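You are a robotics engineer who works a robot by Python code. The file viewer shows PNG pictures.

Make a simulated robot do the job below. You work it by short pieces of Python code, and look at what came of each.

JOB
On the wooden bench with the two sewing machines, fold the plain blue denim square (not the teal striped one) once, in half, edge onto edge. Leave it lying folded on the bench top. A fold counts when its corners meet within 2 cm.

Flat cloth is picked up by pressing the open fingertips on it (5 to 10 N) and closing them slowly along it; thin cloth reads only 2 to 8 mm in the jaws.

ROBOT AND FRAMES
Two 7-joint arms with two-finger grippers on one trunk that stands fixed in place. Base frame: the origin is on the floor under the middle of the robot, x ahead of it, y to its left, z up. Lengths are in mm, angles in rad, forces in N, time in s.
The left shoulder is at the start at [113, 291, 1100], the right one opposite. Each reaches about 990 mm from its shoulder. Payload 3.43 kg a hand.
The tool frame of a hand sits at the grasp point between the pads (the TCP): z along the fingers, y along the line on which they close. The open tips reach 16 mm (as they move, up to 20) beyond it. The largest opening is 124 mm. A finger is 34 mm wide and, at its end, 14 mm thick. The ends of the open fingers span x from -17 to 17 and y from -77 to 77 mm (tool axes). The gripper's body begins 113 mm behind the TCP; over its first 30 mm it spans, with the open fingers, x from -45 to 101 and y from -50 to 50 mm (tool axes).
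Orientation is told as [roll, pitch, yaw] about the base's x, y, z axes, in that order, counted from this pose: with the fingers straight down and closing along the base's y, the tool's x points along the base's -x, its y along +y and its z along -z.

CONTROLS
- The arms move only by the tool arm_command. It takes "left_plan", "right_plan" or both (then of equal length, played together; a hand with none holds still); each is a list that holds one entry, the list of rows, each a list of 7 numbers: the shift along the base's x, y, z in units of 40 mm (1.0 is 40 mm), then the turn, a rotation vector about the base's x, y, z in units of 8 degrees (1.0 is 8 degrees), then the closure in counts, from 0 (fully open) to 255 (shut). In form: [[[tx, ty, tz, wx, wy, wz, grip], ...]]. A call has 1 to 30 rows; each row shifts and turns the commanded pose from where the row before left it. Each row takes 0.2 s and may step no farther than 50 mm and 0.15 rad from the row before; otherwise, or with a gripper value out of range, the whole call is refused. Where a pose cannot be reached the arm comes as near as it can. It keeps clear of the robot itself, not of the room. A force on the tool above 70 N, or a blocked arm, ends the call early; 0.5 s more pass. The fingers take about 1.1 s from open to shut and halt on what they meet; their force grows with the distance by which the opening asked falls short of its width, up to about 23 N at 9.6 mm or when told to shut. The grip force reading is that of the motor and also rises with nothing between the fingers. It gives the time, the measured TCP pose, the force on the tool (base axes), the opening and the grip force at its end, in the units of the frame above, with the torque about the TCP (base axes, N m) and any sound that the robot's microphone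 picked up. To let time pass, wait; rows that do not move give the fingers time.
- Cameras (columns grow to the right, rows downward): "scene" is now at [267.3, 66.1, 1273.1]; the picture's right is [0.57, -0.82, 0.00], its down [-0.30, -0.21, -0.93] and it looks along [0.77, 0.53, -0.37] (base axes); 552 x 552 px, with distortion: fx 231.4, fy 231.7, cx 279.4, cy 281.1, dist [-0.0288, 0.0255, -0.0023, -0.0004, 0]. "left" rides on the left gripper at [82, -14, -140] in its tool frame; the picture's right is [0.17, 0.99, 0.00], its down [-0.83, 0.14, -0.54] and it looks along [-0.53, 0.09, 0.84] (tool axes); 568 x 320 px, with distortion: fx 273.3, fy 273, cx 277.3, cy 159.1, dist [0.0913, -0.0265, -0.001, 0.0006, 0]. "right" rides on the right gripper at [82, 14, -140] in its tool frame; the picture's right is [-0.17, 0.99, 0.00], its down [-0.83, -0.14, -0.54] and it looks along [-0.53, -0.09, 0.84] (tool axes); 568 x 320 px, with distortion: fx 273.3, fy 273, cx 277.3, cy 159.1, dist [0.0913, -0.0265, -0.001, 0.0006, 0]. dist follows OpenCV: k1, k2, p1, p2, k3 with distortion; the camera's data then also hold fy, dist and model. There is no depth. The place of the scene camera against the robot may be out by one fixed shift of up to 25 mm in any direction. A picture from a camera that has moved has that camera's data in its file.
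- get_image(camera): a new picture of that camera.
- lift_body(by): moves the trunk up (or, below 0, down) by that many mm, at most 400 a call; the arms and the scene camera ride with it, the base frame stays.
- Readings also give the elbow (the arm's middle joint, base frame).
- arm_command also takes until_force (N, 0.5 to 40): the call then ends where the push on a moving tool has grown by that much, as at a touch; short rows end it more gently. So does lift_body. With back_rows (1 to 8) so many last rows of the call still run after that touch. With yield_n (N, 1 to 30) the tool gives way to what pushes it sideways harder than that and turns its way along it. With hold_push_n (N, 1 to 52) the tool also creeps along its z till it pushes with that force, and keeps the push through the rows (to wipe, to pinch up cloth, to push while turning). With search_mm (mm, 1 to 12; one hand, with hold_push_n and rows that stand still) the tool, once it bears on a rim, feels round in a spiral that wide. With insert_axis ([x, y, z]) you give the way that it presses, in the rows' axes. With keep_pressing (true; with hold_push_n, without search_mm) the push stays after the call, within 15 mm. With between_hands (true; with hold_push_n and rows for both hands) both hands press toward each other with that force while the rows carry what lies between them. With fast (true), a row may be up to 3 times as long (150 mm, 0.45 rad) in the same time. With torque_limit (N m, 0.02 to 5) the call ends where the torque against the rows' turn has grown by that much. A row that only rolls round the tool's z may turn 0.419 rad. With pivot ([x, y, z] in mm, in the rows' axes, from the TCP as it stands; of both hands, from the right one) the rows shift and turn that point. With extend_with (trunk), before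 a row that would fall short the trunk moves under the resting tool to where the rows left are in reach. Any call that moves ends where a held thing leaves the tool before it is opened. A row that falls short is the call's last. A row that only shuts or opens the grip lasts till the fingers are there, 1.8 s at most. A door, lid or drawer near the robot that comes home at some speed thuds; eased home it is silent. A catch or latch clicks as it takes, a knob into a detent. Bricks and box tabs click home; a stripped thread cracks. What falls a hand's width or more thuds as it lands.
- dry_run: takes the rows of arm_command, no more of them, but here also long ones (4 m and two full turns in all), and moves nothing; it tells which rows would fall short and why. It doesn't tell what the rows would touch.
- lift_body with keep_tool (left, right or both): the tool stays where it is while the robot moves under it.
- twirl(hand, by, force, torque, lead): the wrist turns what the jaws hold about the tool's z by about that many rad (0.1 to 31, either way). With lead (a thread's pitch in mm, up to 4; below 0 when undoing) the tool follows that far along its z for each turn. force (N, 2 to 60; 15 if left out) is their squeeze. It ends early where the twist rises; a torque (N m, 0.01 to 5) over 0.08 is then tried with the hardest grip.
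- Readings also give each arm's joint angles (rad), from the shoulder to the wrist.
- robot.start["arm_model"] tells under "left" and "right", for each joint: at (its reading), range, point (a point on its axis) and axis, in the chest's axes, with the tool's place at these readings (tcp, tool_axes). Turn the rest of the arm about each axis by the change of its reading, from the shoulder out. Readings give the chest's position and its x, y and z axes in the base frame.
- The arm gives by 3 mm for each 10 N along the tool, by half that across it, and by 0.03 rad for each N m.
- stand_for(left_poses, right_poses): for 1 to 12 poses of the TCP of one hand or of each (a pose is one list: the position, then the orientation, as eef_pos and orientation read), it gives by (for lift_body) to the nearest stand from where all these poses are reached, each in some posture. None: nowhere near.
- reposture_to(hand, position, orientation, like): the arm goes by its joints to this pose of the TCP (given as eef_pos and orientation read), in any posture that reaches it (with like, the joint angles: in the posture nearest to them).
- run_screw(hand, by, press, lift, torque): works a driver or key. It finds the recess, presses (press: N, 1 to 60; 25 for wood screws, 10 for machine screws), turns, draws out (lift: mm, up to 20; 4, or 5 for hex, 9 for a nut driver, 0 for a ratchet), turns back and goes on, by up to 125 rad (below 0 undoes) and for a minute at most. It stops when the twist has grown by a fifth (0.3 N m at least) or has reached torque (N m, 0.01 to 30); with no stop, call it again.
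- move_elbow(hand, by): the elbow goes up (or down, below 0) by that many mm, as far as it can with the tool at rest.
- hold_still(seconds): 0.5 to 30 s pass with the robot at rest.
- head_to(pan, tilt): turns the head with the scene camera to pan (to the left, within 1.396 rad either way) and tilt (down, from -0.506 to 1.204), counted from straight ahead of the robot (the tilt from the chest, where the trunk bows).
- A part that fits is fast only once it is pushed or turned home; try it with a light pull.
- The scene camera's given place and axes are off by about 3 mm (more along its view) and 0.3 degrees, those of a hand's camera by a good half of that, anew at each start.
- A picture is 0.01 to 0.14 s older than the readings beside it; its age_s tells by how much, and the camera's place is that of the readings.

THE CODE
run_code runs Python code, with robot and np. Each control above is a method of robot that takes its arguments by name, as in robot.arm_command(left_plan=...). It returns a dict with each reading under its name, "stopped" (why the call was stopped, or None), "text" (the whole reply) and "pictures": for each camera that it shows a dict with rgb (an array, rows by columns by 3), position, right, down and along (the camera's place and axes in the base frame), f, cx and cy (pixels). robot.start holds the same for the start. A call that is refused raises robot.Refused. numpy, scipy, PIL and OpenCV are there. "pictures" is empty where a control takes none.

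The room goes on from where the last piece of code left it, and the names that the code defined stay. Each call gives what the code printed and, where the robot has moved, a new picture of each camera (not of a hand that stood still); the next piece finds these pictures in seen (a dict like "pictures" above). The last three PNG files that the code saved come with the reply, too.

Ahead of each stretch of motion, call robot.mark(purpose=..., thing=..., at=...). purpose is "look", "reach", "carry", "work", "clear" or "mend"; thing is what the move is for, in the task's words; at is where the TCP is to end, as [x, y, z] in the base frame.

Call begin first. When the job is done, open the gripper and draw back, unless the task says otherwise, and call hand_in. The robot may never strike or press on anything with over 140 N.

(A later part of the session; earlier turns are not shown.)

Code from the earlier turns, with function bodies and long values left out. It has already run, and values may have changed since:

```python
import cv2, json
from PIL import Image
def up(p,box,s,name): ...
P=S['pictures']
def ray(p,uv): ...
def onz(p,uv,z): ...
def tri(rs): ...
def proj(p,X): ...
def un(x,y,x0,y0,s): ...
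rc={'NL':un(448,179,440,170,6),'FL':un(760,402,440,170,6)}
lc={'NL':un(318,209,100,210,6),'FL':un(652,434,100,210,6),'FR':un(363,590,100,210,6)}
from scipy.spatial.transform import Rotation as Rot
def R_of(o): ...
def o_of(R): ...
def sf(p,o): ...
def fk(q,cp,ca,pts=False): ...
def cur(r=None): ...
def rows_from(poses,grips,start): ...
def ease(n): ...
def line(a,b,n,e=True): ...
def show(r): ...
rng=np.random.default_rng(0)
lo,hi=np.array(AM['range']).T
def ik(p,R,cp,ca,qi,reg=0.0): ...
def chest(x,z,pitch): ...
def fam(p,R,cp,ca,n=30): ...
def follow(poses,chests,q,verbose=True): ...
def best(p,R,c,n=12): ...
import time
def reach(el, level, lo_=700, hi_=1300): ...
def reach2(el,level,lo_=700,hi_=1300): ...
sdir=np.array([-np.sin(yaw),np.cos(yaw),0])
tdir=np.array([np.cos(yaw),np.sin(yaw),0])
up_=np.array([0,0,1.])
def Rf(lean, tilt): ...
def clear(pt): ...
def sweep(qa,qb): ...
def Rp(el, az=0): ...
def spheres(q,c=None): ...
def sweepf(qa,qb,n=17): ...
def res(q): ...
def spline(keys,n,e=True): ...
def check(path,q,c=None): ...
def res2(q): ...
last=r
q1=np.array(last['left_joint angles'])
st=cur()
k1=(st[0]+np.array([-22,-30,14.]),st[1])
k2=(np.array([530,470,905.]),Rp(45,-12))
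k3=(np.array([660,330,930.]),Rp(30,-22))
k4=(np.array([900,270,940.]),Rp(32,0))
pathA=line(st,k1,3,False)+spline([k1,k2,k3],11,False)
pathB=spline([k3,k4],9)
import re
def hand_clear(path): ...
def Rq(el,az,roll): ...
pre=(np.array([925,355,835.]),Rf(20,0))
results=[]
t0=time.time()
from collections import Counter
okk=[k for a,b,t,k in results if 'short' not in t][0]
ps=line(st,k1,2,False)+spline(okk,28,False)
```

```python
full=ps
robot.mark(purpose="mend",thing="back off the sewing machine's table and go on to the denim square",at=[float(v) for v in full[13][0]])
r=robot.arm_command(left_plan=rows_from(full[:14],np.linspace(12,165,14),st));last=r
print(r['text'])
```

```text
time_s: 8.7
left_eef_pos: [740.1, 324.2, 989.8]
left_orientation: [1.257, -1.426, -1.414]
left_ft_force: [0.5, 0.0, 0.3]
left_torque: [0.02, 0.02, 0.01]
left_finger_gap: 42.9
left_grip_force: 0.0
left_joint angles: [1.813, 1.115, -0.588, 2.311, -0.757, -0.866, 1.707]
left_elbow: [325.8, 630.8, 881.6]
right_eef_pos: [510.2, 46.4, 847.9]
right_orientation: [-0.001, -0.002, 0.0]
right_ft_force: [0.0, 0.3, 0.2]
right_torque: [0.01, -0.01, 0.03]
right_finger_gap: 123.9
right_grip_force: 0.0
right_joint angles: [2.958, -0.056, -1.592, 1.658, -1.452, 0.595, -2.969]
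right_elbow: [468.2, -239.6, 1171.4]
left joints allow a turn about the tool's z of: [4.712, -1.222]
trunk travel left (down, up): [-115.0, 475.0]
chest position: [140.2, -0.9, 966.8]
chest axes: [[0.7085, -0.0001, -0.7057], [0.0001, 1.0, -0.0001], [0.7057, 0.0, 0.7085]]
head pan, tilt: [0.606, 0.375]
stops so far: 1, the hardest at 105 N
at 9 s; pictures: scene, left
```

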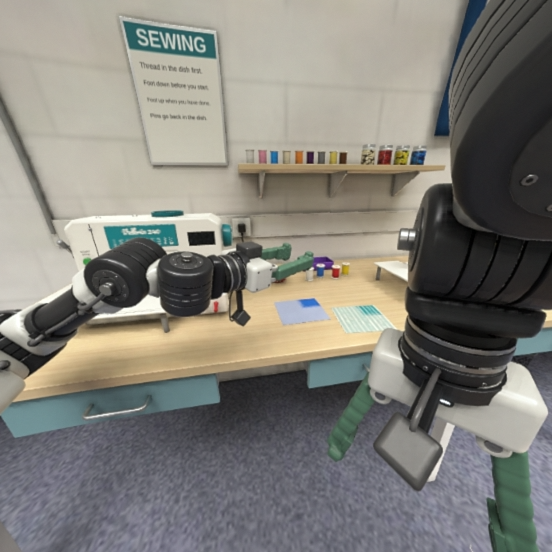

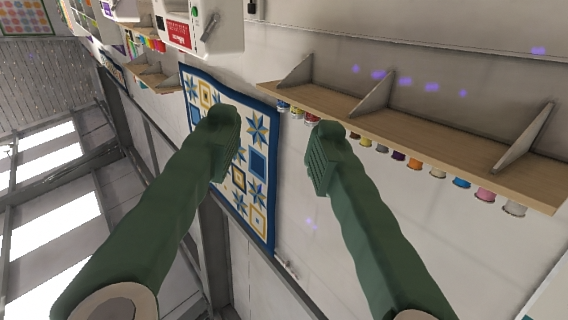

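```python
c1=(last['chest position'],last['chest axes']);q1=np.array(last['left_joint angles']);st=cur()
def sim(path,q,c=None):
    c=c or c1;m=np.array([1e9]*3);em=0;mg=9
    for p,R in path:
        q,e=ik(np.array(p,float),R,*c,q,reg=0.003)
        L=spheres(q,c)[2]
        m=np.minimum(m,np.min([np.array(clear(x))-r_ for x,r_ in L[5:]],0));em=max(em,e);mg=min(mg,np.minimum(q-lo,hi-q).min())
    return q,m,em,mg
pre=(np.array([928,358,838.]),Rf(20,0))
out=[];t0=time.time()
for i in range(70):
    b=(rng.uniform([800,240,960],[930,330,1060]),rng.uniform(-5,35),rng.uniform(-5,25),rng.uniform(-5,25))
    keys=[st,(b[0],Rq(*b[1:])),pre]
    ps=spline(keys,18)
    try: t=robot.dry_run(left_plan=rows_from(ps,[165]*len(ps),st))['text']
    except robot.Refused as e: continue
    if 'short' in t: continue
    q,m,em,mg=sim(ps,q1);out.append((m[2],b,q,mg,keys))
    if time.time()-t0>100: break
out.sort(key=lambda o:-o[0])
for o in out[:12]: print(round(o[0]),o[1][0].round(),np.round(o[1][1:]),o[2].round(2),round(o[3],2))
```

```text
66 [ 889.  315. 1054.] [24. 10. 17.] [ 2.51  0.09 -0.29  0.05 -0.7  -1.5   1.41] 0.0
65 [ 894.  261. 1044.] [22. 18. 21.] [ 2.71  0.01 -2.57  0.38 -1.24  0.7   2.8 ] 0.0
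64 [ 871.  321. 1013.] [23.  4. 20.] [ 2.51  0.09 -0.29  0.05 -0.7  -1.5   1.41] 0.0
63 [ 911.  317. 1024.] [26. 19. 10.] [ 2.51  0.09 -0.29  0.05 -0.7  -1.49  1.41] 0.0
61 [ 886.  314. 1016.] [14. 19. 21.] [ 2.51  0.09 -0.29  0.05 -0.7  -1.49  1.41] 0.0
60 [ 912.  272. 1050.] [15. -3. 21.] [ 2.51  0.09 -0.29  0.06 -0.7  -1.5   1.41] 0.02
59 [ 876.  295. 1037.] [12. 10. -1.] [ 2.71  0.01 -2.57  0.38 -1.24  0.7   2.8 ] 0.0
58 [853. 327. 985.] [11. 15. 16.] [ 2.71  0.01 -2.57  0.38 -1.24  0.7   2.8 ] 0.0
58 [ 890.  324. 1054.] [ 5. -3. 22.] [ 2.45  0.1  -0.22  0.19 -0.73 -1.59  1.43] 0.1
57 [ 810.  299. 1002.] [ 6. -1. 23.] [ 2.71  0.01 -2.57  0.38 -1.24  0.7   2.8 ] 0.0
57 [ 808.  299. 1045.] [ 2. -0. -5.] [ 2.71  0.01 -2.57  0.38 -1.24  0.7   2.8 ] 0.0
57 [922. 243. 968.] [25.  8. -1.] [ 2.51  0.09 -0.29  0.06 -0.7  -1.5   1.41] 0.0
at 9 s; pictures: scene
```

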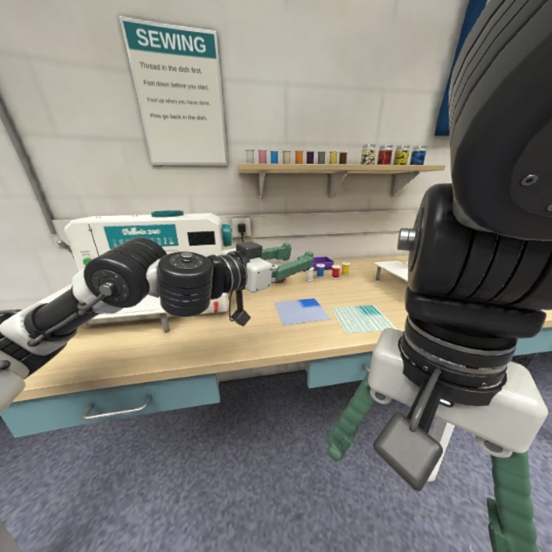

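```python
for o in out:
    if o[2][3]>0.4 and o[2][5]<-1.4: print(round(o[0]),o[1][0].round(),np.round(o[1][1:]),o[2].round(2),round(o[3],2))
out2=[];t0=time.time()
for i in range(120):
    b=(rng.uniform([810,230,990],[930,310,1080]),rng.uniform(-8,25),rng.uniform(-15,15),rng.uniform(-10,25))
    c_=(rng.uniform([900,280,900],[940,335,960]),rng.uniform(35,52),rng.uniform(10,35),rng.uniform(0,15))
    keys=[st,(b[0],Rq(*b[1:])),(c_[0],Rq(*c_[1:])),pre]
    ps=spline(keys,20)
    try: t=robot.dry_run(left_plan=rows_from(ps,[165]*len(ps),st))['text']
    except robot.Refused as e: continue
    if 'short' in t: continue
    q,m,em,mg=sim(ps,q1)
    if q[3]>0.4 and q[5]<-1.4: out2.append((m[2],b,c_,q,mg,keys))
    if time.time()-t0>100: break
out2.sort(key=lambda o:-o[0]);print(len(out2))
for o in out2[:12]: print(round(o[0]),o[1][0].round(),np.round(o[1][1:]),o[2][0].round(),np.round(o[2][1:]),o[3].round(2),round(o[4],2))
```

```text
56 [ 899.  316. 1026.] [ 5. 10. 23.] [ 2.3   0.1  -0.13  0.48 -0.53 -1.75  1.24] 0.24
47 [ 844.  264. 1055.] [-5.  1. 25.] [ 2.23  0.08 -0.22  0.62 -0.07 -1.8   0.84] 0.16
46 [ 906.  251. 1006.] [ 4. 21.  8.] [ 2.29  0.1  -0.13  0.5  -0.49 -1.77  1.2 ] 0.21
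45 [ 916.  307. 1038.] [-1. 13. 13.] [ 2.23  0.09 -0.19  0.6  -0.18 -1.8   0.93] 0.21
45 [ 811.  293. 1008.] [-3. 16. 10.] [ 2.25  0.09 -0.15  0.57 -0.35 -1.79  1.08] 0.1
43 [ 893.  261. 1047.] [-3.  6. 12.] [ 2.23  0.09 -0.19  0.6  -0.18 -1.8   0.94] 0.19
42 [ 806.  249. 1024.] [-3.  7.  4.] [ 2.25  0.09 -0.16  0.57 -0.33 -1.79  1.06] 0.1
36 [887. 293. 994.] [ 2. 12.  5.] [ 2.24  0.09 -0.17  0.59 -0.26 -1.8   1.  ] 0.2
36 [ 856.  324. 1014.] [ 1. -2.  9.] [ 2.32  0.1  -0.13  0.45 -0.58 -1.74  1.28] 0.21
33 [902. 330. 987.] [ 2. 14. -2.] [ 2.24  0.09 -0.18  0.6  -0.21 -1.8   0.95] 0.2
32 [907. 326. 965.] [ 3. 13. 10.] [ 2.23  0.09 -0.2   0.61 -0.11 -1.8   0.88] 0.2
32 [914. 299. 975.] [ 3.  5. 20.] [ 2.23  0.09 -0.19  0.6  -0.19 -1.8   0.94] 0.21
31 [836. 272. 963.] [ 6. 13. 11.] [ 2.3   0.1  -0.13  0.47 -0.55 -1.75  1.25] 0.15
30 [ 872.  263. 1007.] [-4.  8.  7.] [ 2.23  0.08 -0.26  0.61  0.11 -1.8   0.69] 0.18
30 [ 903.  256. 1017.] [-4.  1. 16.] [ 2.23  0.08 -0.23  0.62 -0.02 -1.8   0.8 ] 0.2
14 [829. 305. 963.] [-4.  5. 11.] [ 2.27  0.04 -0.34  0.5   0.5  -1.76  0.35] 0.18
10 [837. 329. 962.] [ 8. 18.  5.] [ 2.33  0.1  -0.14  0.41 -0.62 -1.72  1.32] 0.13
10 [825. 292. 973.] [ 5. 17.  4.] [ 2.32  0.1  -0.13  0.44 -0.59 -1.74  1.29] 0.1
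7 [926. 325. 988.] [-3.  2. -3.] [ 2.25  0.09 -0.16  0.58 -0.3  -1.79  1.03] 0.21
3 [844. 328. 974.] [-3.  1. 17.] [ 2.23  0.08 -0.27  0.61  0.12 -1.8   0.68] 0.19
-5 [907. 314. 964.] [-4. -3.  5.] [ 2.24  0.09 -0.18  0.6  -0.21 -1.8   0.95] 0.21
19
53 [ 915.  296. 1074.] [-1. -2. 18.] [911. 316. 921.] [41. 27. 14.] [ 2.3   0.1  -0.13  0.48 -0.53 -1.76  1.23] 0.09
50 [ 917.  286. 1065.] [ 3. 13. -3.] [901. 320. 948.] [49. 15. 14.] [ 2.29  0.1  -0.13  0.5  -0.5  -1.76  1.21] 0.0
49 [ 820.  291. 1057.] [-2. 15. 18.] [905. 329. 917.] [43. 13.  7.] [ 2.32  0.1  -0.13  0.44 -0.59 -1.74  1.29] 0.05
48 [ 912.  237. 1004.] [ 9.  2. 18.] [929. 284. 934.] [47. 35. 12.] [ 2.31  0.1  -0.13  0.45 -0.57 -1.74  1.27] 0.15
38 [ 929.  230. 1035.] [-2. 13. -1.] [933. 302. 904.] [42. 27.  9.] [ 2.23  0.09 -0.2   0.61 -0.12 -1.8   0.88] 0.17
35 [ 871.  287. 1010.] [-0.  2. 21.] [938. 328. 913.] [51. 15.  9.] [ 2.3   0.1  -0.13  0.47 -0.55 -1.75  1.25] 0.23
32 [ 858.  281. 1059.] [-4.  4. 15.] [928. 282. 957.] [35. 12.  3.] [ 2.26  0.09 -0.15  0.56 -0.37 -1.79  1.09] 0.19
32 [ 832.  306. 1003.] [ 3.  4. 16.] [905. 331. 958.] [49. 26.  8.] [ 2.3   0.1  -0.13  0.48 -0.54 -1.75  1.24] 0.04
31 [ 825.  238. 1065.] [-6. -5. -2.] [910. 300. 936.] [44. 35. 13.] [ 2.27  0.09 -0.14  0.53 -0.44 -1.78  1.15] 0.09
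27 [ 822.  240. 1060.] [ -7. -10.  13.] [921. 319. 919.] [49. 28.  8.] [ 2.3   0.1  -0.13  0.48 -0.54 -1.75  1.24] 0.14
27 [ 918.  256. 1037.] [-6.  9. 11.] [928. 335. 949.] [39. 12.  5.] [ 2.23  0.09 -0.2   0.61 -0.13 -1.8   0.89] 0.16
25 [ 914.  277. 1008.] [0. 3. 0.] [907. 297. 905.] [46. 28.  4.] [ 2.24  0.09 -0.17  0.59 -0.26 -1.8   1.  ] 0.1
at 9 s; pictures: scene
```

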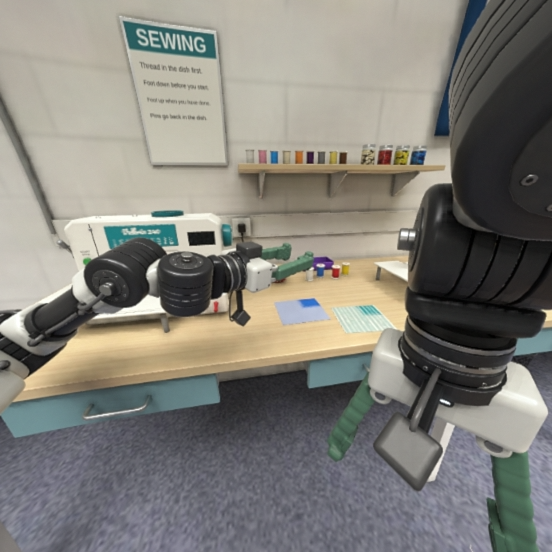

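```python
keys=[st,(np.array([893,300,1028.]),Rq(2,10,18)),pre]
ps=spline(keys,20)
t=robot.dry_run(left_plan=rows_from(ps,[165]*len(ps),st))['text'];print(t)
q=check(ps,q1);q,m,em,mg=sim(ps,q1);print(hand_clear(ps),m,em,mg)
if 'short' not in t and m[2]>42 and q[3]>0.45 and q[5]<-1.5:
    robot.mark(purpose="reach",thing="right edge of the plain blue denim square",at=[float(v) for v in pre[0]])
    r=robot.arm_command(left_plan=rows_from(ps,[165]*len(ps),st));last=r
    print(r['text'])
```

```text
every row is in reach
[756. 321. 995.] [ 1.86  1.06 -0.61  2.27 -0.8  -0.91  1.7 ] 0.0 [348. 616. 879.] [194. 117.  55.]
[ 775.  318. 1001.] [ 1.9   0.99 -0.64  2.21 -0.82 -0.97  1.65] 0.0 [370. 601. 877.] [188. 111.  52.]
[ 797.  314. 1008.] [ 1.94  0.92 -0.67  2.15 -0.8  -1.03  1.58] 0.0 [392. 585. 876.] [184. 107.  50.]
[ 822.  310. 1015.] [ 1.98  0.86 -0.73  2.07 -0.73 -1.09  1.47] 0.0 [411. 569. 878.] [182. 106.  52.]
[ 847.  306. 1022.] [ 2.04  0.82 -0.83  1.98 -0.61 -1.15  1.35] 0.0 [428. 554. 888.] [180. 107.  61.]
[ 872.  302. 1026.] [ 2.12  0.77 -0.93  1.89 -0.51 -1.19  1.28] 0.0 [445. 539. 902.] [179. 112.  75.]
[ 895.  300. 1028.] [ 2.17  0.71 -0.99  1.8  -0.48 -1.24  1.25] 0.0 [462. 520. 913.] [181. 118.  86.]
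[ 914.  299. 1026.] [ 2.18  0.63 -0.98  1.7  -0.5  -1.29  1.24] 0.0 [479. 496. 914.] [186. 123.  89.]
[ 929.  300. 1019.] [ 2.17  0.55 -0.91  1.6  -0.55 -1.35  1.22] 0.0 [494. 468. 908.] [195. 131.  84.]
[ 940.  303. 1008.] [ 2.14  0.45 -0.8   1.5  -0.58 -1.43  1.2 ] 0.0 [507. 438. 900.] [207. 145.  78.]
[947. 307. 994.] [ 2.12  0.36 -0.69  1.4  -0.61 -1.51  1.18] 0.0 [517. 407. 893.] [215. 165.  77.]
[950. 312. 977.] [ 2.12  0.28 -0.59  1.29 -0.61 -1.58  1.15] 0.0 [525. 380. 891.] [220. 186.  81.]
[951. 318. 958.] [ 2.12  0.22 -0.49  1.19 -0.59 -1.65  1.13] 0.0 [530. 358. 893.] [222. 206.  88.]
[949. 324. 938.] [ 2.13  0.17 -0.41  1.09 -0.56 -1.71  1.12] 0.0 [533. 342. 898.] [217. 222.  97.]
[946. 331. 917.] [ 2.15  0.13 -0.33  0.99 -0.53 -1.75  1.11] 0.0 [535. 331. 905.] [209. 233. 107.]
[942. 338. 898.] [ 2.17  0.11 -0.27  0.9  -0.5  -1.78  1.11] 0.0 [537. 324. 913.] [199. 242. 116.]
[938. 344. 880.] [ 2.19  0.1  -0.22  0.8  -0.46 -1.79  1.11] 0.0 [538. 321. 922.] [189. 247. 124.]
[934. 349. 864.] [ 2.21  0.09 -0.19  0.72 -0.43 -1.8   1.1 ] 0.0 [539. 320. 930.] [180. 250. 131.]
[931. 354. 850.] [ 2.24  0.09 -0.16  0.63 -0.4  -1.8   1.1 ] 0.0 [539. 320. 939.] [173. 253. 138.]
[928. 358. 838.] [ 2.26  0.09 -0.15  0.56 -0.37 -1.79  1.09] 0.0 [539. 321. 947.] [167. 256. 138.]
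52.0 [167.32017015 105.66337542  50.19093335] 1.047149867037185e-05 0.207930160629626
time_s: 13.1
left_eef_pos: [927.8, 358.1, 839.8]
left_orientation: [-0.005, -0.353, 0.797]
left_ft_force: [-0.1, 0.7, 0.1]
left_torque: [-0.01, 0.0, 0.01]
left_finger_gap: 42.9
left_grip_force: 0.0
left_joint angles: [2.243, 0.091, -0.154, 0.592, -0.319, -1.794, 1.049]
left_elbow: [539.6, 320.6, 943.6]
right_eef_pos: [510.2, 46.5, 847.6]
right_orientation: [-0.001, 0.0, 0.0]
right_ft_force: [-0.9, -0.3, 0.7]
right_torque: [-0.03, 0.02, 0.04]
right_finger_gap: 123.9
right_grip_force: 0.1
right_joint angles: [2.957, -0.056, -1.592, 1.658, -1.452, 0.593, -2.969]
right_elbow: [468.2, -239.6, 1171.4]
left joints allow a turn about the tool's z of: [4.363, -2.793]
trunk travel left (down, up): [-115.0, 475.0]
chest position: [140.0, -1.0, 967.2]
chest axes: [[0.7087, 0.0, -0.7055], [0.0, 1.0, 0.0], [0.7055, 0.0, 0.7087]]
head pan, tilt: [0.606, 0.375]
stops so far: 1, the hardest at 105 N
at 13 s; pictures: scene, left
```

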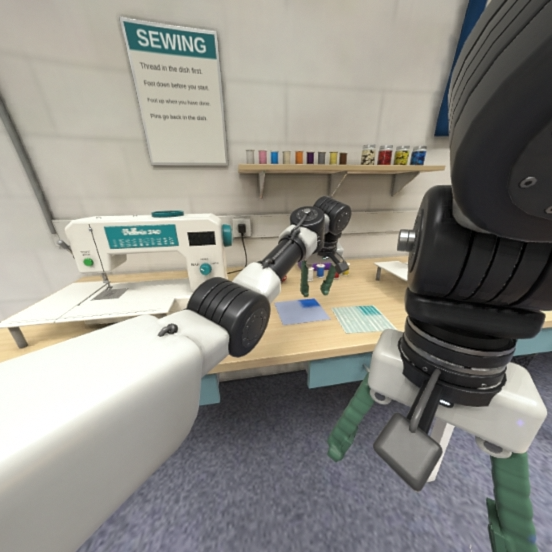

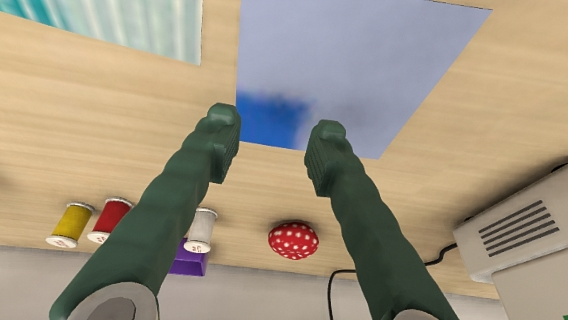

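```python
H0=seen['left'];SC0=seen['scene']
print({k:v for k,v in H0.items() if k!='rgb'})
up(H0,(180,0,520,200),4,'a.png')
up(SC0,(240,220,400,350),7,'b.png')
```

```text
{'position': array([849.4, 258.5, 944. ]), 'right': array([-0.8132,  0.5785, -0.0627]), 'down': array([0.3125, 0.5253, 0.7915]), 'along': array([ 0.4909,  0.624 , -0.608 ]), 'f': 273.3, 'cx': 277.3, 'cy': 159.1, 'fy': 273.0, 'dist': array([ 0.0913, -0.0265, -0.001 ,  0.0006,  0.    ]), 'model': 'radial', 'age_s': 0.025}
at 13 s; pictures: a.png, b.png
```

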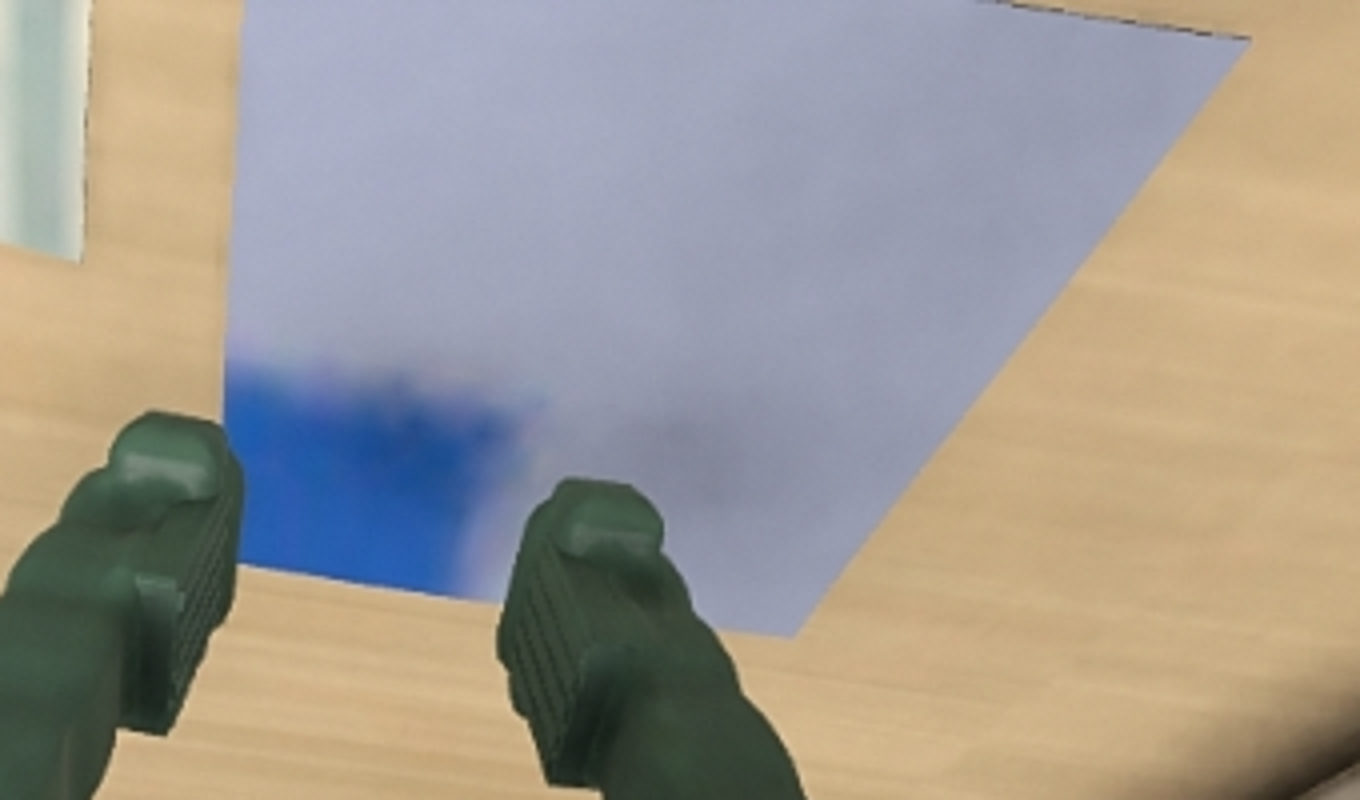

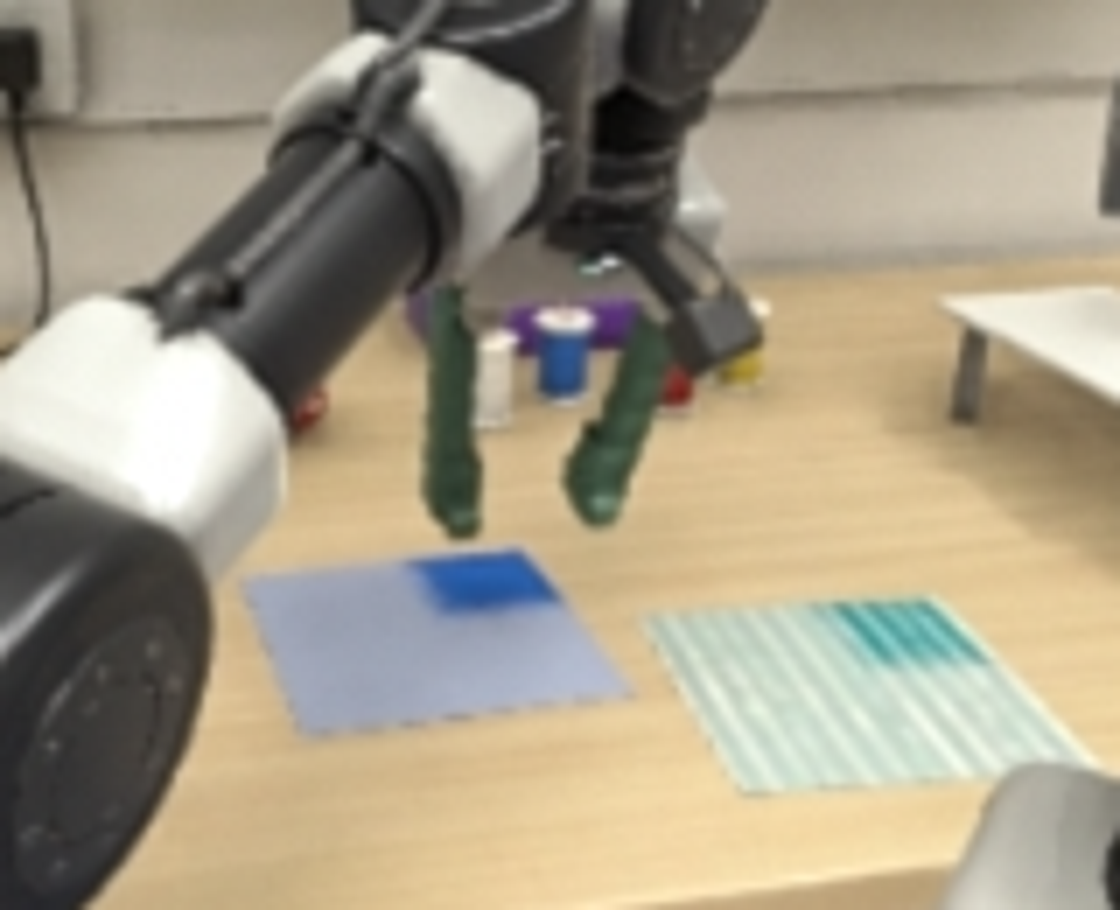

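```python
h={'NL':un(1252,39,180,0,4),'FL':un(795,637,180,0,4),'R1':un(244,2,180,0,4),'R2':un(224,400,180,0,4),'F1':un(242,563,180,0,4),'N1':un(980,1,180,0,4),'teal':un(81,263,180,0,4)}
for k in ['NL','FL']:
    print(k,tri([ray(P['right'],rc[k]),ray(P['left'],lc[k]),ray(H0,h[k])]))
for z in (758,762,766):
    print(z,{k:onz(H0,v,z)[:2].round(1).tolist() for k,v in h.items()}, np.linalg.norm(onz(H0,h['NL'],z)-onz(H0,h['FL'],z)).round(1))
p,R=cur()
def tool_on_x(pic,uv,x,p,R):
    o,d=ray(pic,uv);o=R.T@(o-p);d=R.T@d
    return o+d*(x-o[0])/d[0]
for n_,uv in [('outer tip in',(215,425)),('outer tip end',(185,414)),('outer tip out',(150,412)),('inner tip in',(562,482)),('inner tip out',(630,486))]:
    print(n_,tool_on_x(H0,un(*uv,180,0,4),15,p,R).round(1))
```

```text
NL (array([800.51985373, 392.4567665 , 761.14988235]), [1.4, 1.8, 1.6])
FL (array([903.86966543, 499.61782492, 761.32811676]), [1.5, 1.7, 1.5])
758 {'NL': [801.3, 395.3], 'FL': [906.4, 504.5], 'R1': [924.0, 303.1], 'R2': [981.5, 360.6], 'F1': [1014.4, 403.5], 'N1': [831.8, 366.7], 'teal': [982.2, 320.4]} 151.6
762 {'NL': [802.3, 392.4], 'FL': [905.2, 499.2], 'R1': [922.4, 302.1], 'R2': [978.6, 358.4], 'F1': [1010.9, 400.4], 'N1': [832.2, 364.4], 'teal': [979.3, 319.1]} 148.3
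766 {'NL': [803.3, 389.4], 'FL': [904.0, 493.9], 'R1': [920.8, 301.2], 'R2': [975.8, 356.2], 'F1': [1007.3, 397.3], 'N1': [832.6, 362.1], 'teal': [976.4, 317.8]} 145.1
outer tip in [ 15.  -30.5  19.5]
outer tip end [ 15.  -35.4  21.9]
outer tip out [ 15.  -40.5  20.4]
inner tip in [15.  24.6 18.7]
inner tip out [15.  36.1 21.3]
at 13 s; pictures: none, as the robot has not moved
```

```python
def W(s,t,z): return sdir*s+tdir*t+up_*z
def ST(p): return np.array([p@sdir,p@tdir,p[2]]).round(1)
print({k:ST(onz(H0,v,761)).tolist() for k,v in h.items()})
st=cur();Rg=Rf(20,0)
tg=(W(-421.5,918,791),Rg);print(tg[0])
robot.mark(purpose="reach",thing="right edge of the plain blue denim square",at=[float(v) for v in W(-421.5,919,784)])
ps=line(st,tg,5)
r=robot.arm_command(left_plan=rows_from(ps,[180,195,201,201,201],st));last=r;show(r)
Hpre=r['pictures'].get('left')
r=robot.arm_command(left_plan=[[[0,0,0,0,0,0,201]]*6],hold_push_n=8);last=r
print(r['text']);print(ST(cur()[0]))
```

```text
{'NL': [-300.9, 841.0, 761.0], 'FL': [-300.3, 990.1, 761.0], 'R1': [-450.8, 860.2, 761.0], 'R2': [-451.8, 940.1, 761.0], 'F1': [-445.7, 993.0, 761.0], 'N1': [-342.1, 841.8, 761.0], 'teal': [-479.9, 912.2, 761.0]}
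[942.17538555 364.26884697 791.        ]
stopped None
time_s 14.4
left_eef_pos [942.1, 365.0, 791.2]
left_orientation [0.002, -0.349, 0.801]
left_ft_force [0.2, -0.1, 0.0]
left_torque [0.0, -0.03, -0.01]
left_finger_gap 26.6
left_grip_force 0.1
left_joint angles [2.251, 0.093, -0.211, 0.426, -0.26, -1.641, 1.019]
left_elbow [538.3, 317.4, 946.0]
time_s: 15.9
left_eef_pos: [945.3, 368.7, 781.5]
left_orientation: [-0.002, -0.349, 0.804]
left_ft_force: [-2.0, -1.3, 8.3]
left_mean force: [-0.32, -0.11, 3.4]
left_torque: [0.0, 0.09, 0.02]
left_finger_gap: 26.0
left_grip_force: 0.1
left_joint angles: [2.255, 0.093, -0.222, 0.393, -0.244, -1.607, 1.005]
left_elbow: [538.9, 320.6, 947.5]
right_eef_pos: [509.6, 46.1, 848.6]
right_orientation: [-0.001, -0.002, 0.0]
right_ft_force: [1.0, 0.1, 0.4]
right_mean force: [-0.1, -0.08, -0.2]
right_torque: [0.01, 0.02, 0.0]
right_finger_gap: 123.9
right_grip_force: 0.0
right_joint angles: [2.957, -0.056, -1.592, 1.658, -1.45, 0.593, -2.969]
right_elbow: [468.2, -239.6, 1171.4]
left joints allow a turn about the tool's z of: [4.189, -2.618]
trunk travel left (down, up): [-115.0, 475.0]
chest position: [138.7, -0.5, 968.9]
chest axes: [[0.7094, 0.0003, -0.7048], [0.0, 1.0, 0.0004], [0.7048, -0.0003, 0.7094]]
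head pan, tilt: [0.606, 0.375]
stops so far: 1, the hardest at 105 N
[-420.7  923.4  781.5]
at 16 s; pictures: scene, left
```

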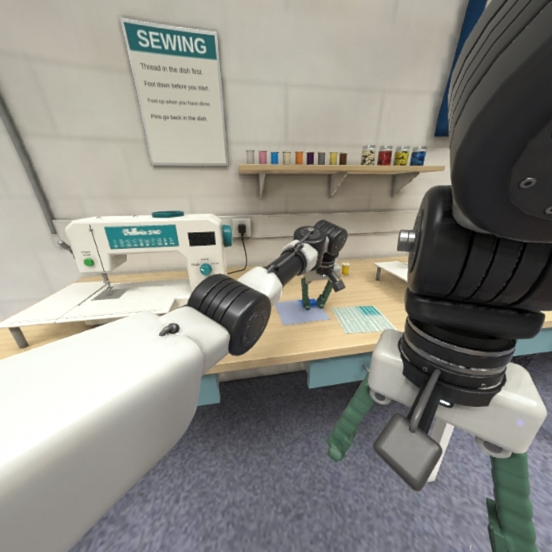

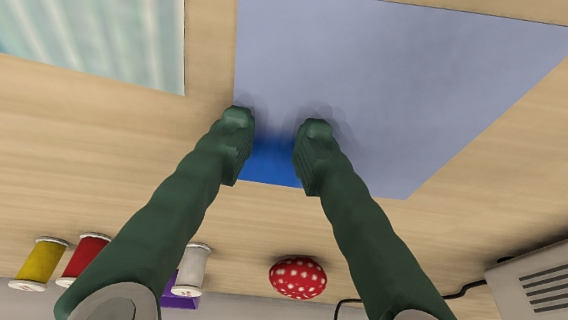

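```python
H1=seen['left'];up(H1,(190,60,390,210),6,'a.png')
for uv in [(237,2),(234.5,95),(407,199),(242,106),(316,119)]: print(ST(onz(H1,uv,761)))
```

```text
[-451.   855.1  761. ]
[-450.6  905.1  761. ]
[-299.4  988.8  761. ]
[-445.9  912.5  761. ]
[-399.8  913.4  761. ]
at 16 s; pictures: a.png
```

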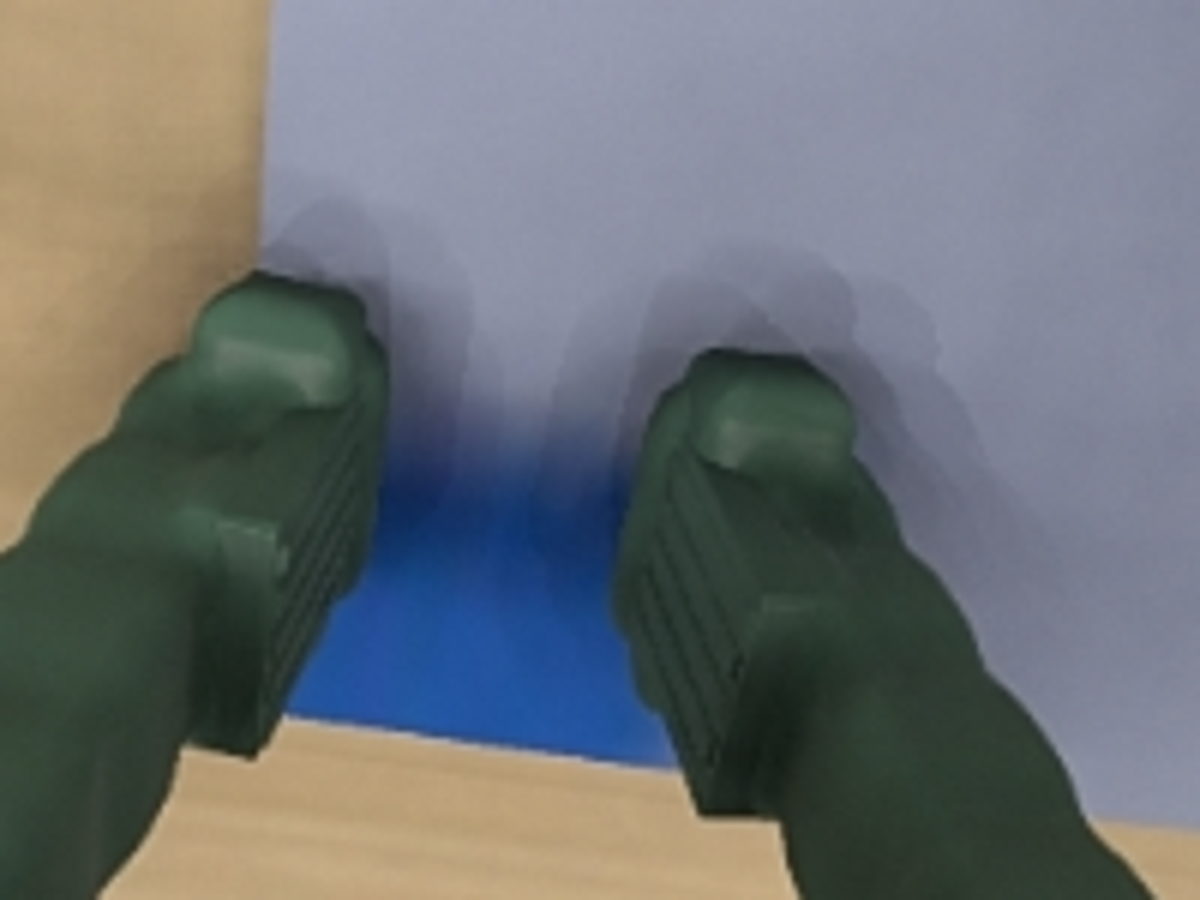

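```python
robot.mark(purpose="work",thing="pinch up the edge of the plain blue denim square",at=[float(v) for v in cur()[0]])
gs=[201,209,217,225,233,241,248,255,255]
dz=[0,0,-.2,-.3,-.4,-.5,-.4,-.2,0]
r=robot.arm_command(left_plan=[[[0,0,d/40,0,0,0,g] for g,d in zip(gs,dz)]],hold_push_n=8);last=r
show(r);print(r['text'][-400:]);print(ST(cur()[0]))
H2=r['pictures']['left'];up(H2,(190,60,390,210),6,'a.png');up(r['pictures']['scene'],(260,260,380,345),9,'b.png')
```

```text
stopped None
time_s 33.5
left_eef_pos [945.7, 368.0, 780.0]
left_orientation [0.0, -0.347, 0.805]
left_ft_force [-0.3, -0.7, 7.7]
left_torque [-0.07, 0.04, -0.01]
left_finger_gap 0.0
left_grip_force 21.8
left_joint angles [2.264, 0.089, -0.225, 0.368, -0.232, -1.592, 0.995]
left_elbow [536.7, 318.8, 948.7]
es: [2.957, -0.056, -1.592, 1.658, -1.452, 0.593, -2.969]
right_elbow: [468.2, -239.6, 1171.4]
left joints allow a turn about the tool's z of: [4.189, -2.618]
trunk travel left (down, up): [-115.0, 475.0]
chest position: [138.8, -0.6, 968.9]
chest axes: [[0.7094, 0.0003, -0.7048], [0.0001, 1.0, 0.0005], [0.7048, -0.0004, 0.7094]]
head pan, tilt: [0.606, 0.375]
stops so far: 1, the hardest at 105 N
[-421.4  923.1  780. ]
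Traceback (most recent call last):
  File "code35", line 7, in <module>
    H2=r['pictures']['left'];up(H2,(190,60,390,210),6,'a.png');up(r['pictures']['scene'],(260,260,380,345),9,'b.png')
       ~~~~~~~~~~~~~^^^^^^^^
KeyError: 'left'
at 34 s; pictures: scene, left
```

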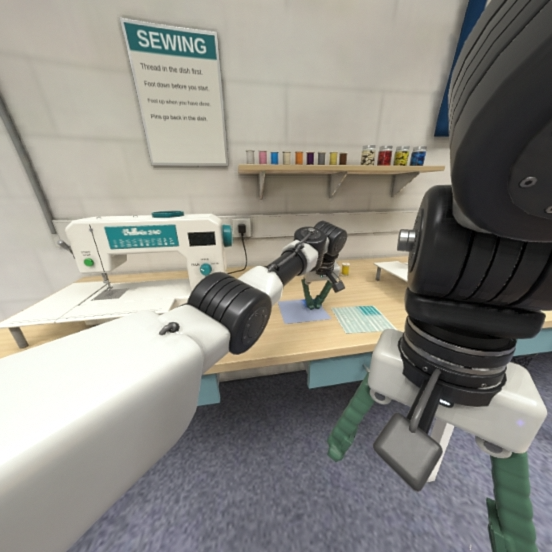

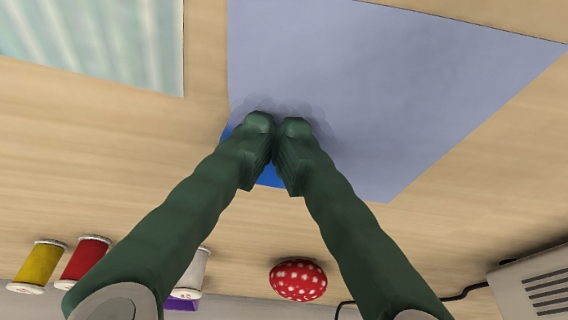

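```python
H2=seen['left'];up(H2,(190,60,390,210),6,'a.png');up(seen['scene'],(260,260,380,345),9,'b.png');up(H2,(200,0,568,210),3,'c.png')
for uv in [(228,2),(229,95),(231,112),(220,140),(388,203),(566,44),(360,1),(258,185)]: print(ST(onz(H2,uv,761)))
print(r['text'])
```

```text
[-452.6  854.5  761. ]
[-451.6  902.7  761. ]
[-450.2  915.3  761. ]
[-456.9  942.5  761. ]
[-313.7  992.5  761. ]
[-309.6  847.4  761. ]
[-400.1  844.5  761. ]
[-425.8  992.6  761. ]
time_s: 33.5
left_eef_pos: [945.7, 368.0, 780.0]
left_orientation: [0.0, -0.347, 0.805]
left_ft_force: [-0.3, -0.7, 7.7]
left_torque: [-0.07, 0.04, -0.01]
left_finger_gap: 0.0
left_grip_force: 21.8
left_joint angles: [2.264, 0.089, -0.225, 0.368, -0.232, -1.592, 0.995]
left_elbow: [536.7, 318.8, 948.7]
right_eef_pos: [509.6, 46.0, 848.8]
right_orientation: [-0.001, -0.002, 0.0]
right_ft_force: [-0.9, 0.1, 0.3]
right_torque: [0.03, 0.0, 0.01]
right_finger_gap: 123.9
right_grip_force: 0.1
right_joint angles: [2.957, -0.056, -1.592, 1.658, -1.452, 0.593, -2.969]
right_elbow: [468.2, -239.6, 1171.4]
left joints allow a turn about the tool's z of: [4.189, -2.618]
trunk travel left (down, up): [-115.0, 475.0]
chest position: [138.8, -0.6, 968.9]
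chest axes: [[0.7094, 0.0003, -0.7048], [0.0001, 1.0, 0.0005], [0.7048, -0.0004, 0.7094]]
head pan, tilt: [0.606, 0.375]
stops so far: 1, the hardest at 105 N
at 34 s; pictures: a.png, b.png, c.png
```

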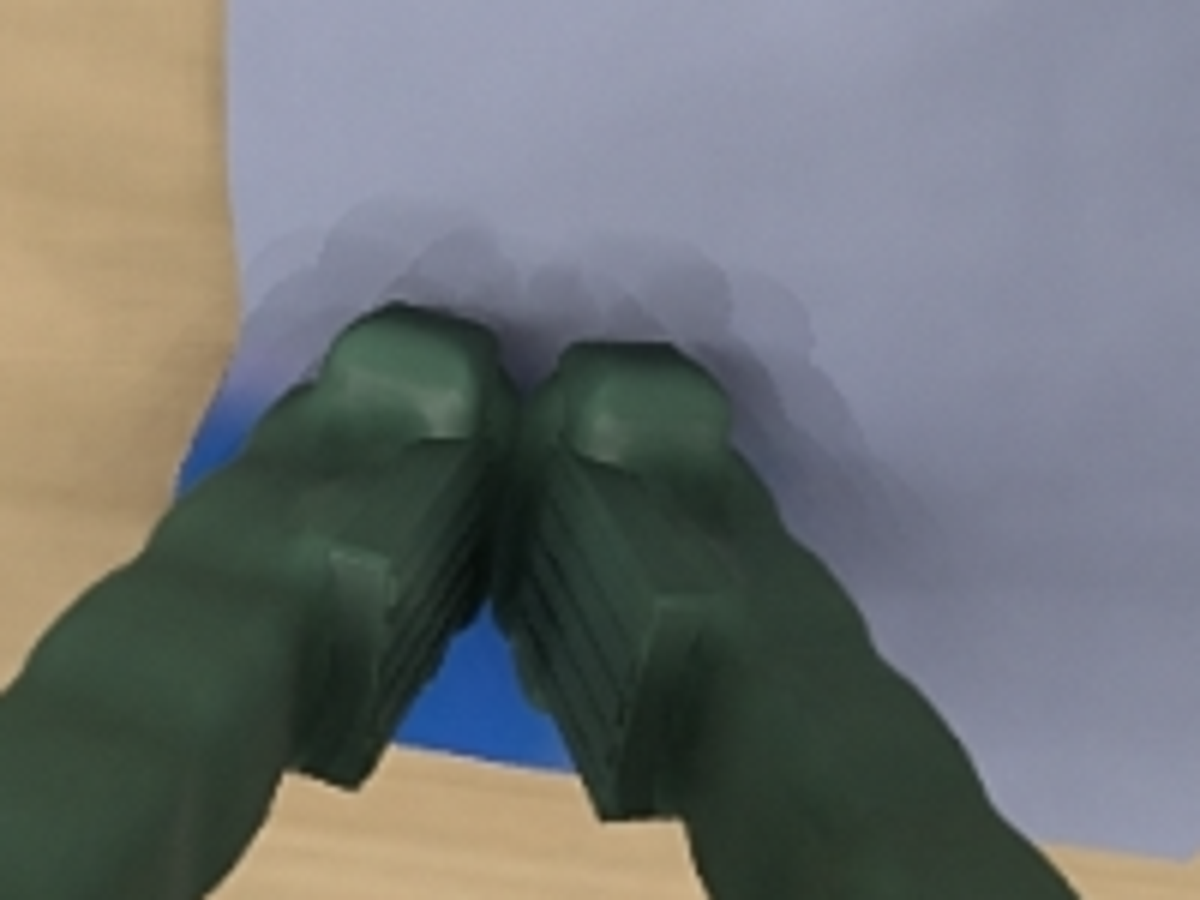

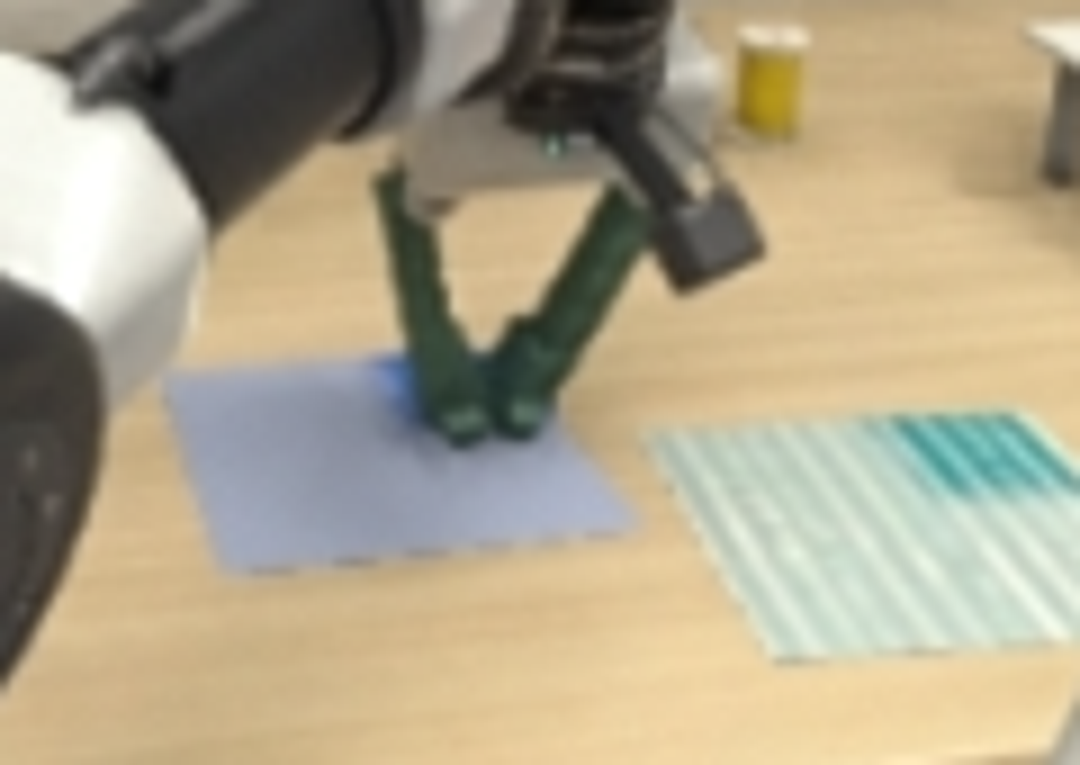

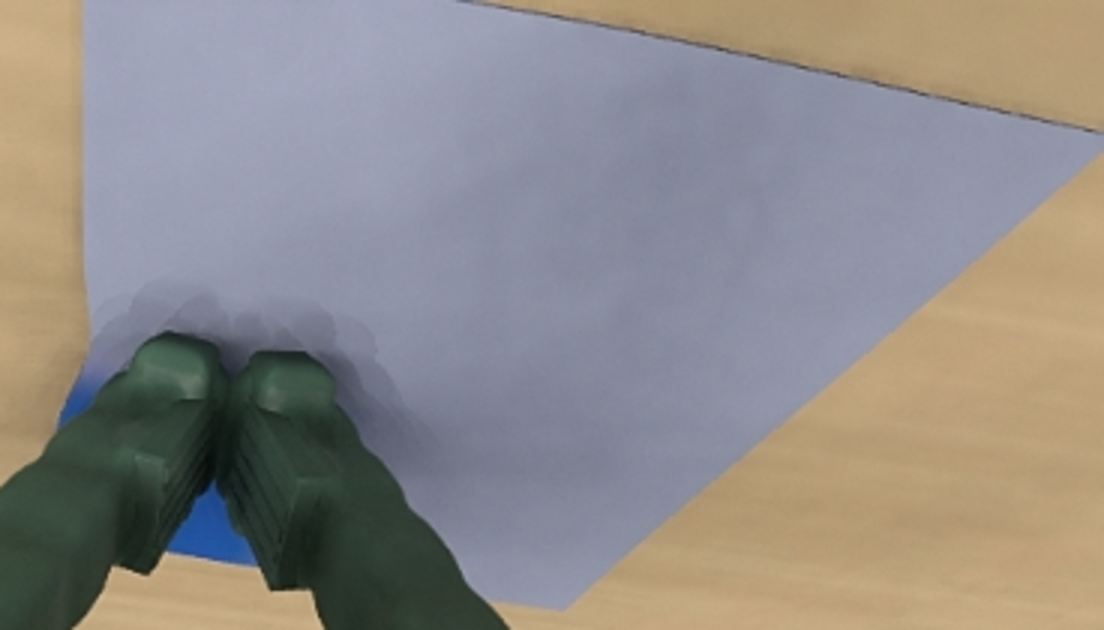

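```python
def ortho(pic,z=761,s0=-500,s1=-260,t0=800,t1=1030,k=4):
    ss=np.arange(s1,s0,-1/k);tt=np.arange(t1,t0,-1/k)
    Sg,Tg=np.meshgrid(ss,tt)
    X=Sg[...,None]*sdir+Tg[...,None]*tdir+z*up_
    uv=proj(pic,X.reshape(-1,3)).reshape(*Sg.shape,2).astype(np.float32)
    im=cv2.remap(pic['rgb'],uv[...,0],uv[...,1],cv2.INTER_CUBIC)
    im=np.ascontiguousarray(im)
    for s in range(-500,-259,25):
        x=int((s1-s)*k);cv2.line(im,(x,0),(x,12),(255,0,0),1);cv2.putText(im,str(s),(x-18,26),0,0.4,(255,0,0),1)
    for t in range(800,1031,25):
        y=int((t1-t)*k);cv2.line(im,(0,y),(12,y),(255,0,0),1);cv2.putText(im,str(t),(14,y+4),0,0.4,(255,0,0),1)
    return im
Image.fromarray(np.hstack([ortho(H1,k=3),ortho(H2,k=3)])).save('a.png')
Image.fromarray(np.hstack([ortho(SC0,k=3),ortho(seen['scene'],k=3)])).save('b.png')
g=H2['rgb'].astype(float);g=np.clip((g-90)*3.0,0,255).astype(np.uint8)
Image.fromarray(g).crop((200,0,480,210)).resize((1120,840),Image.BICUBIC).save('c.png')
```

```text
at 34 s; pictures: a.png, b.png, c.png
```

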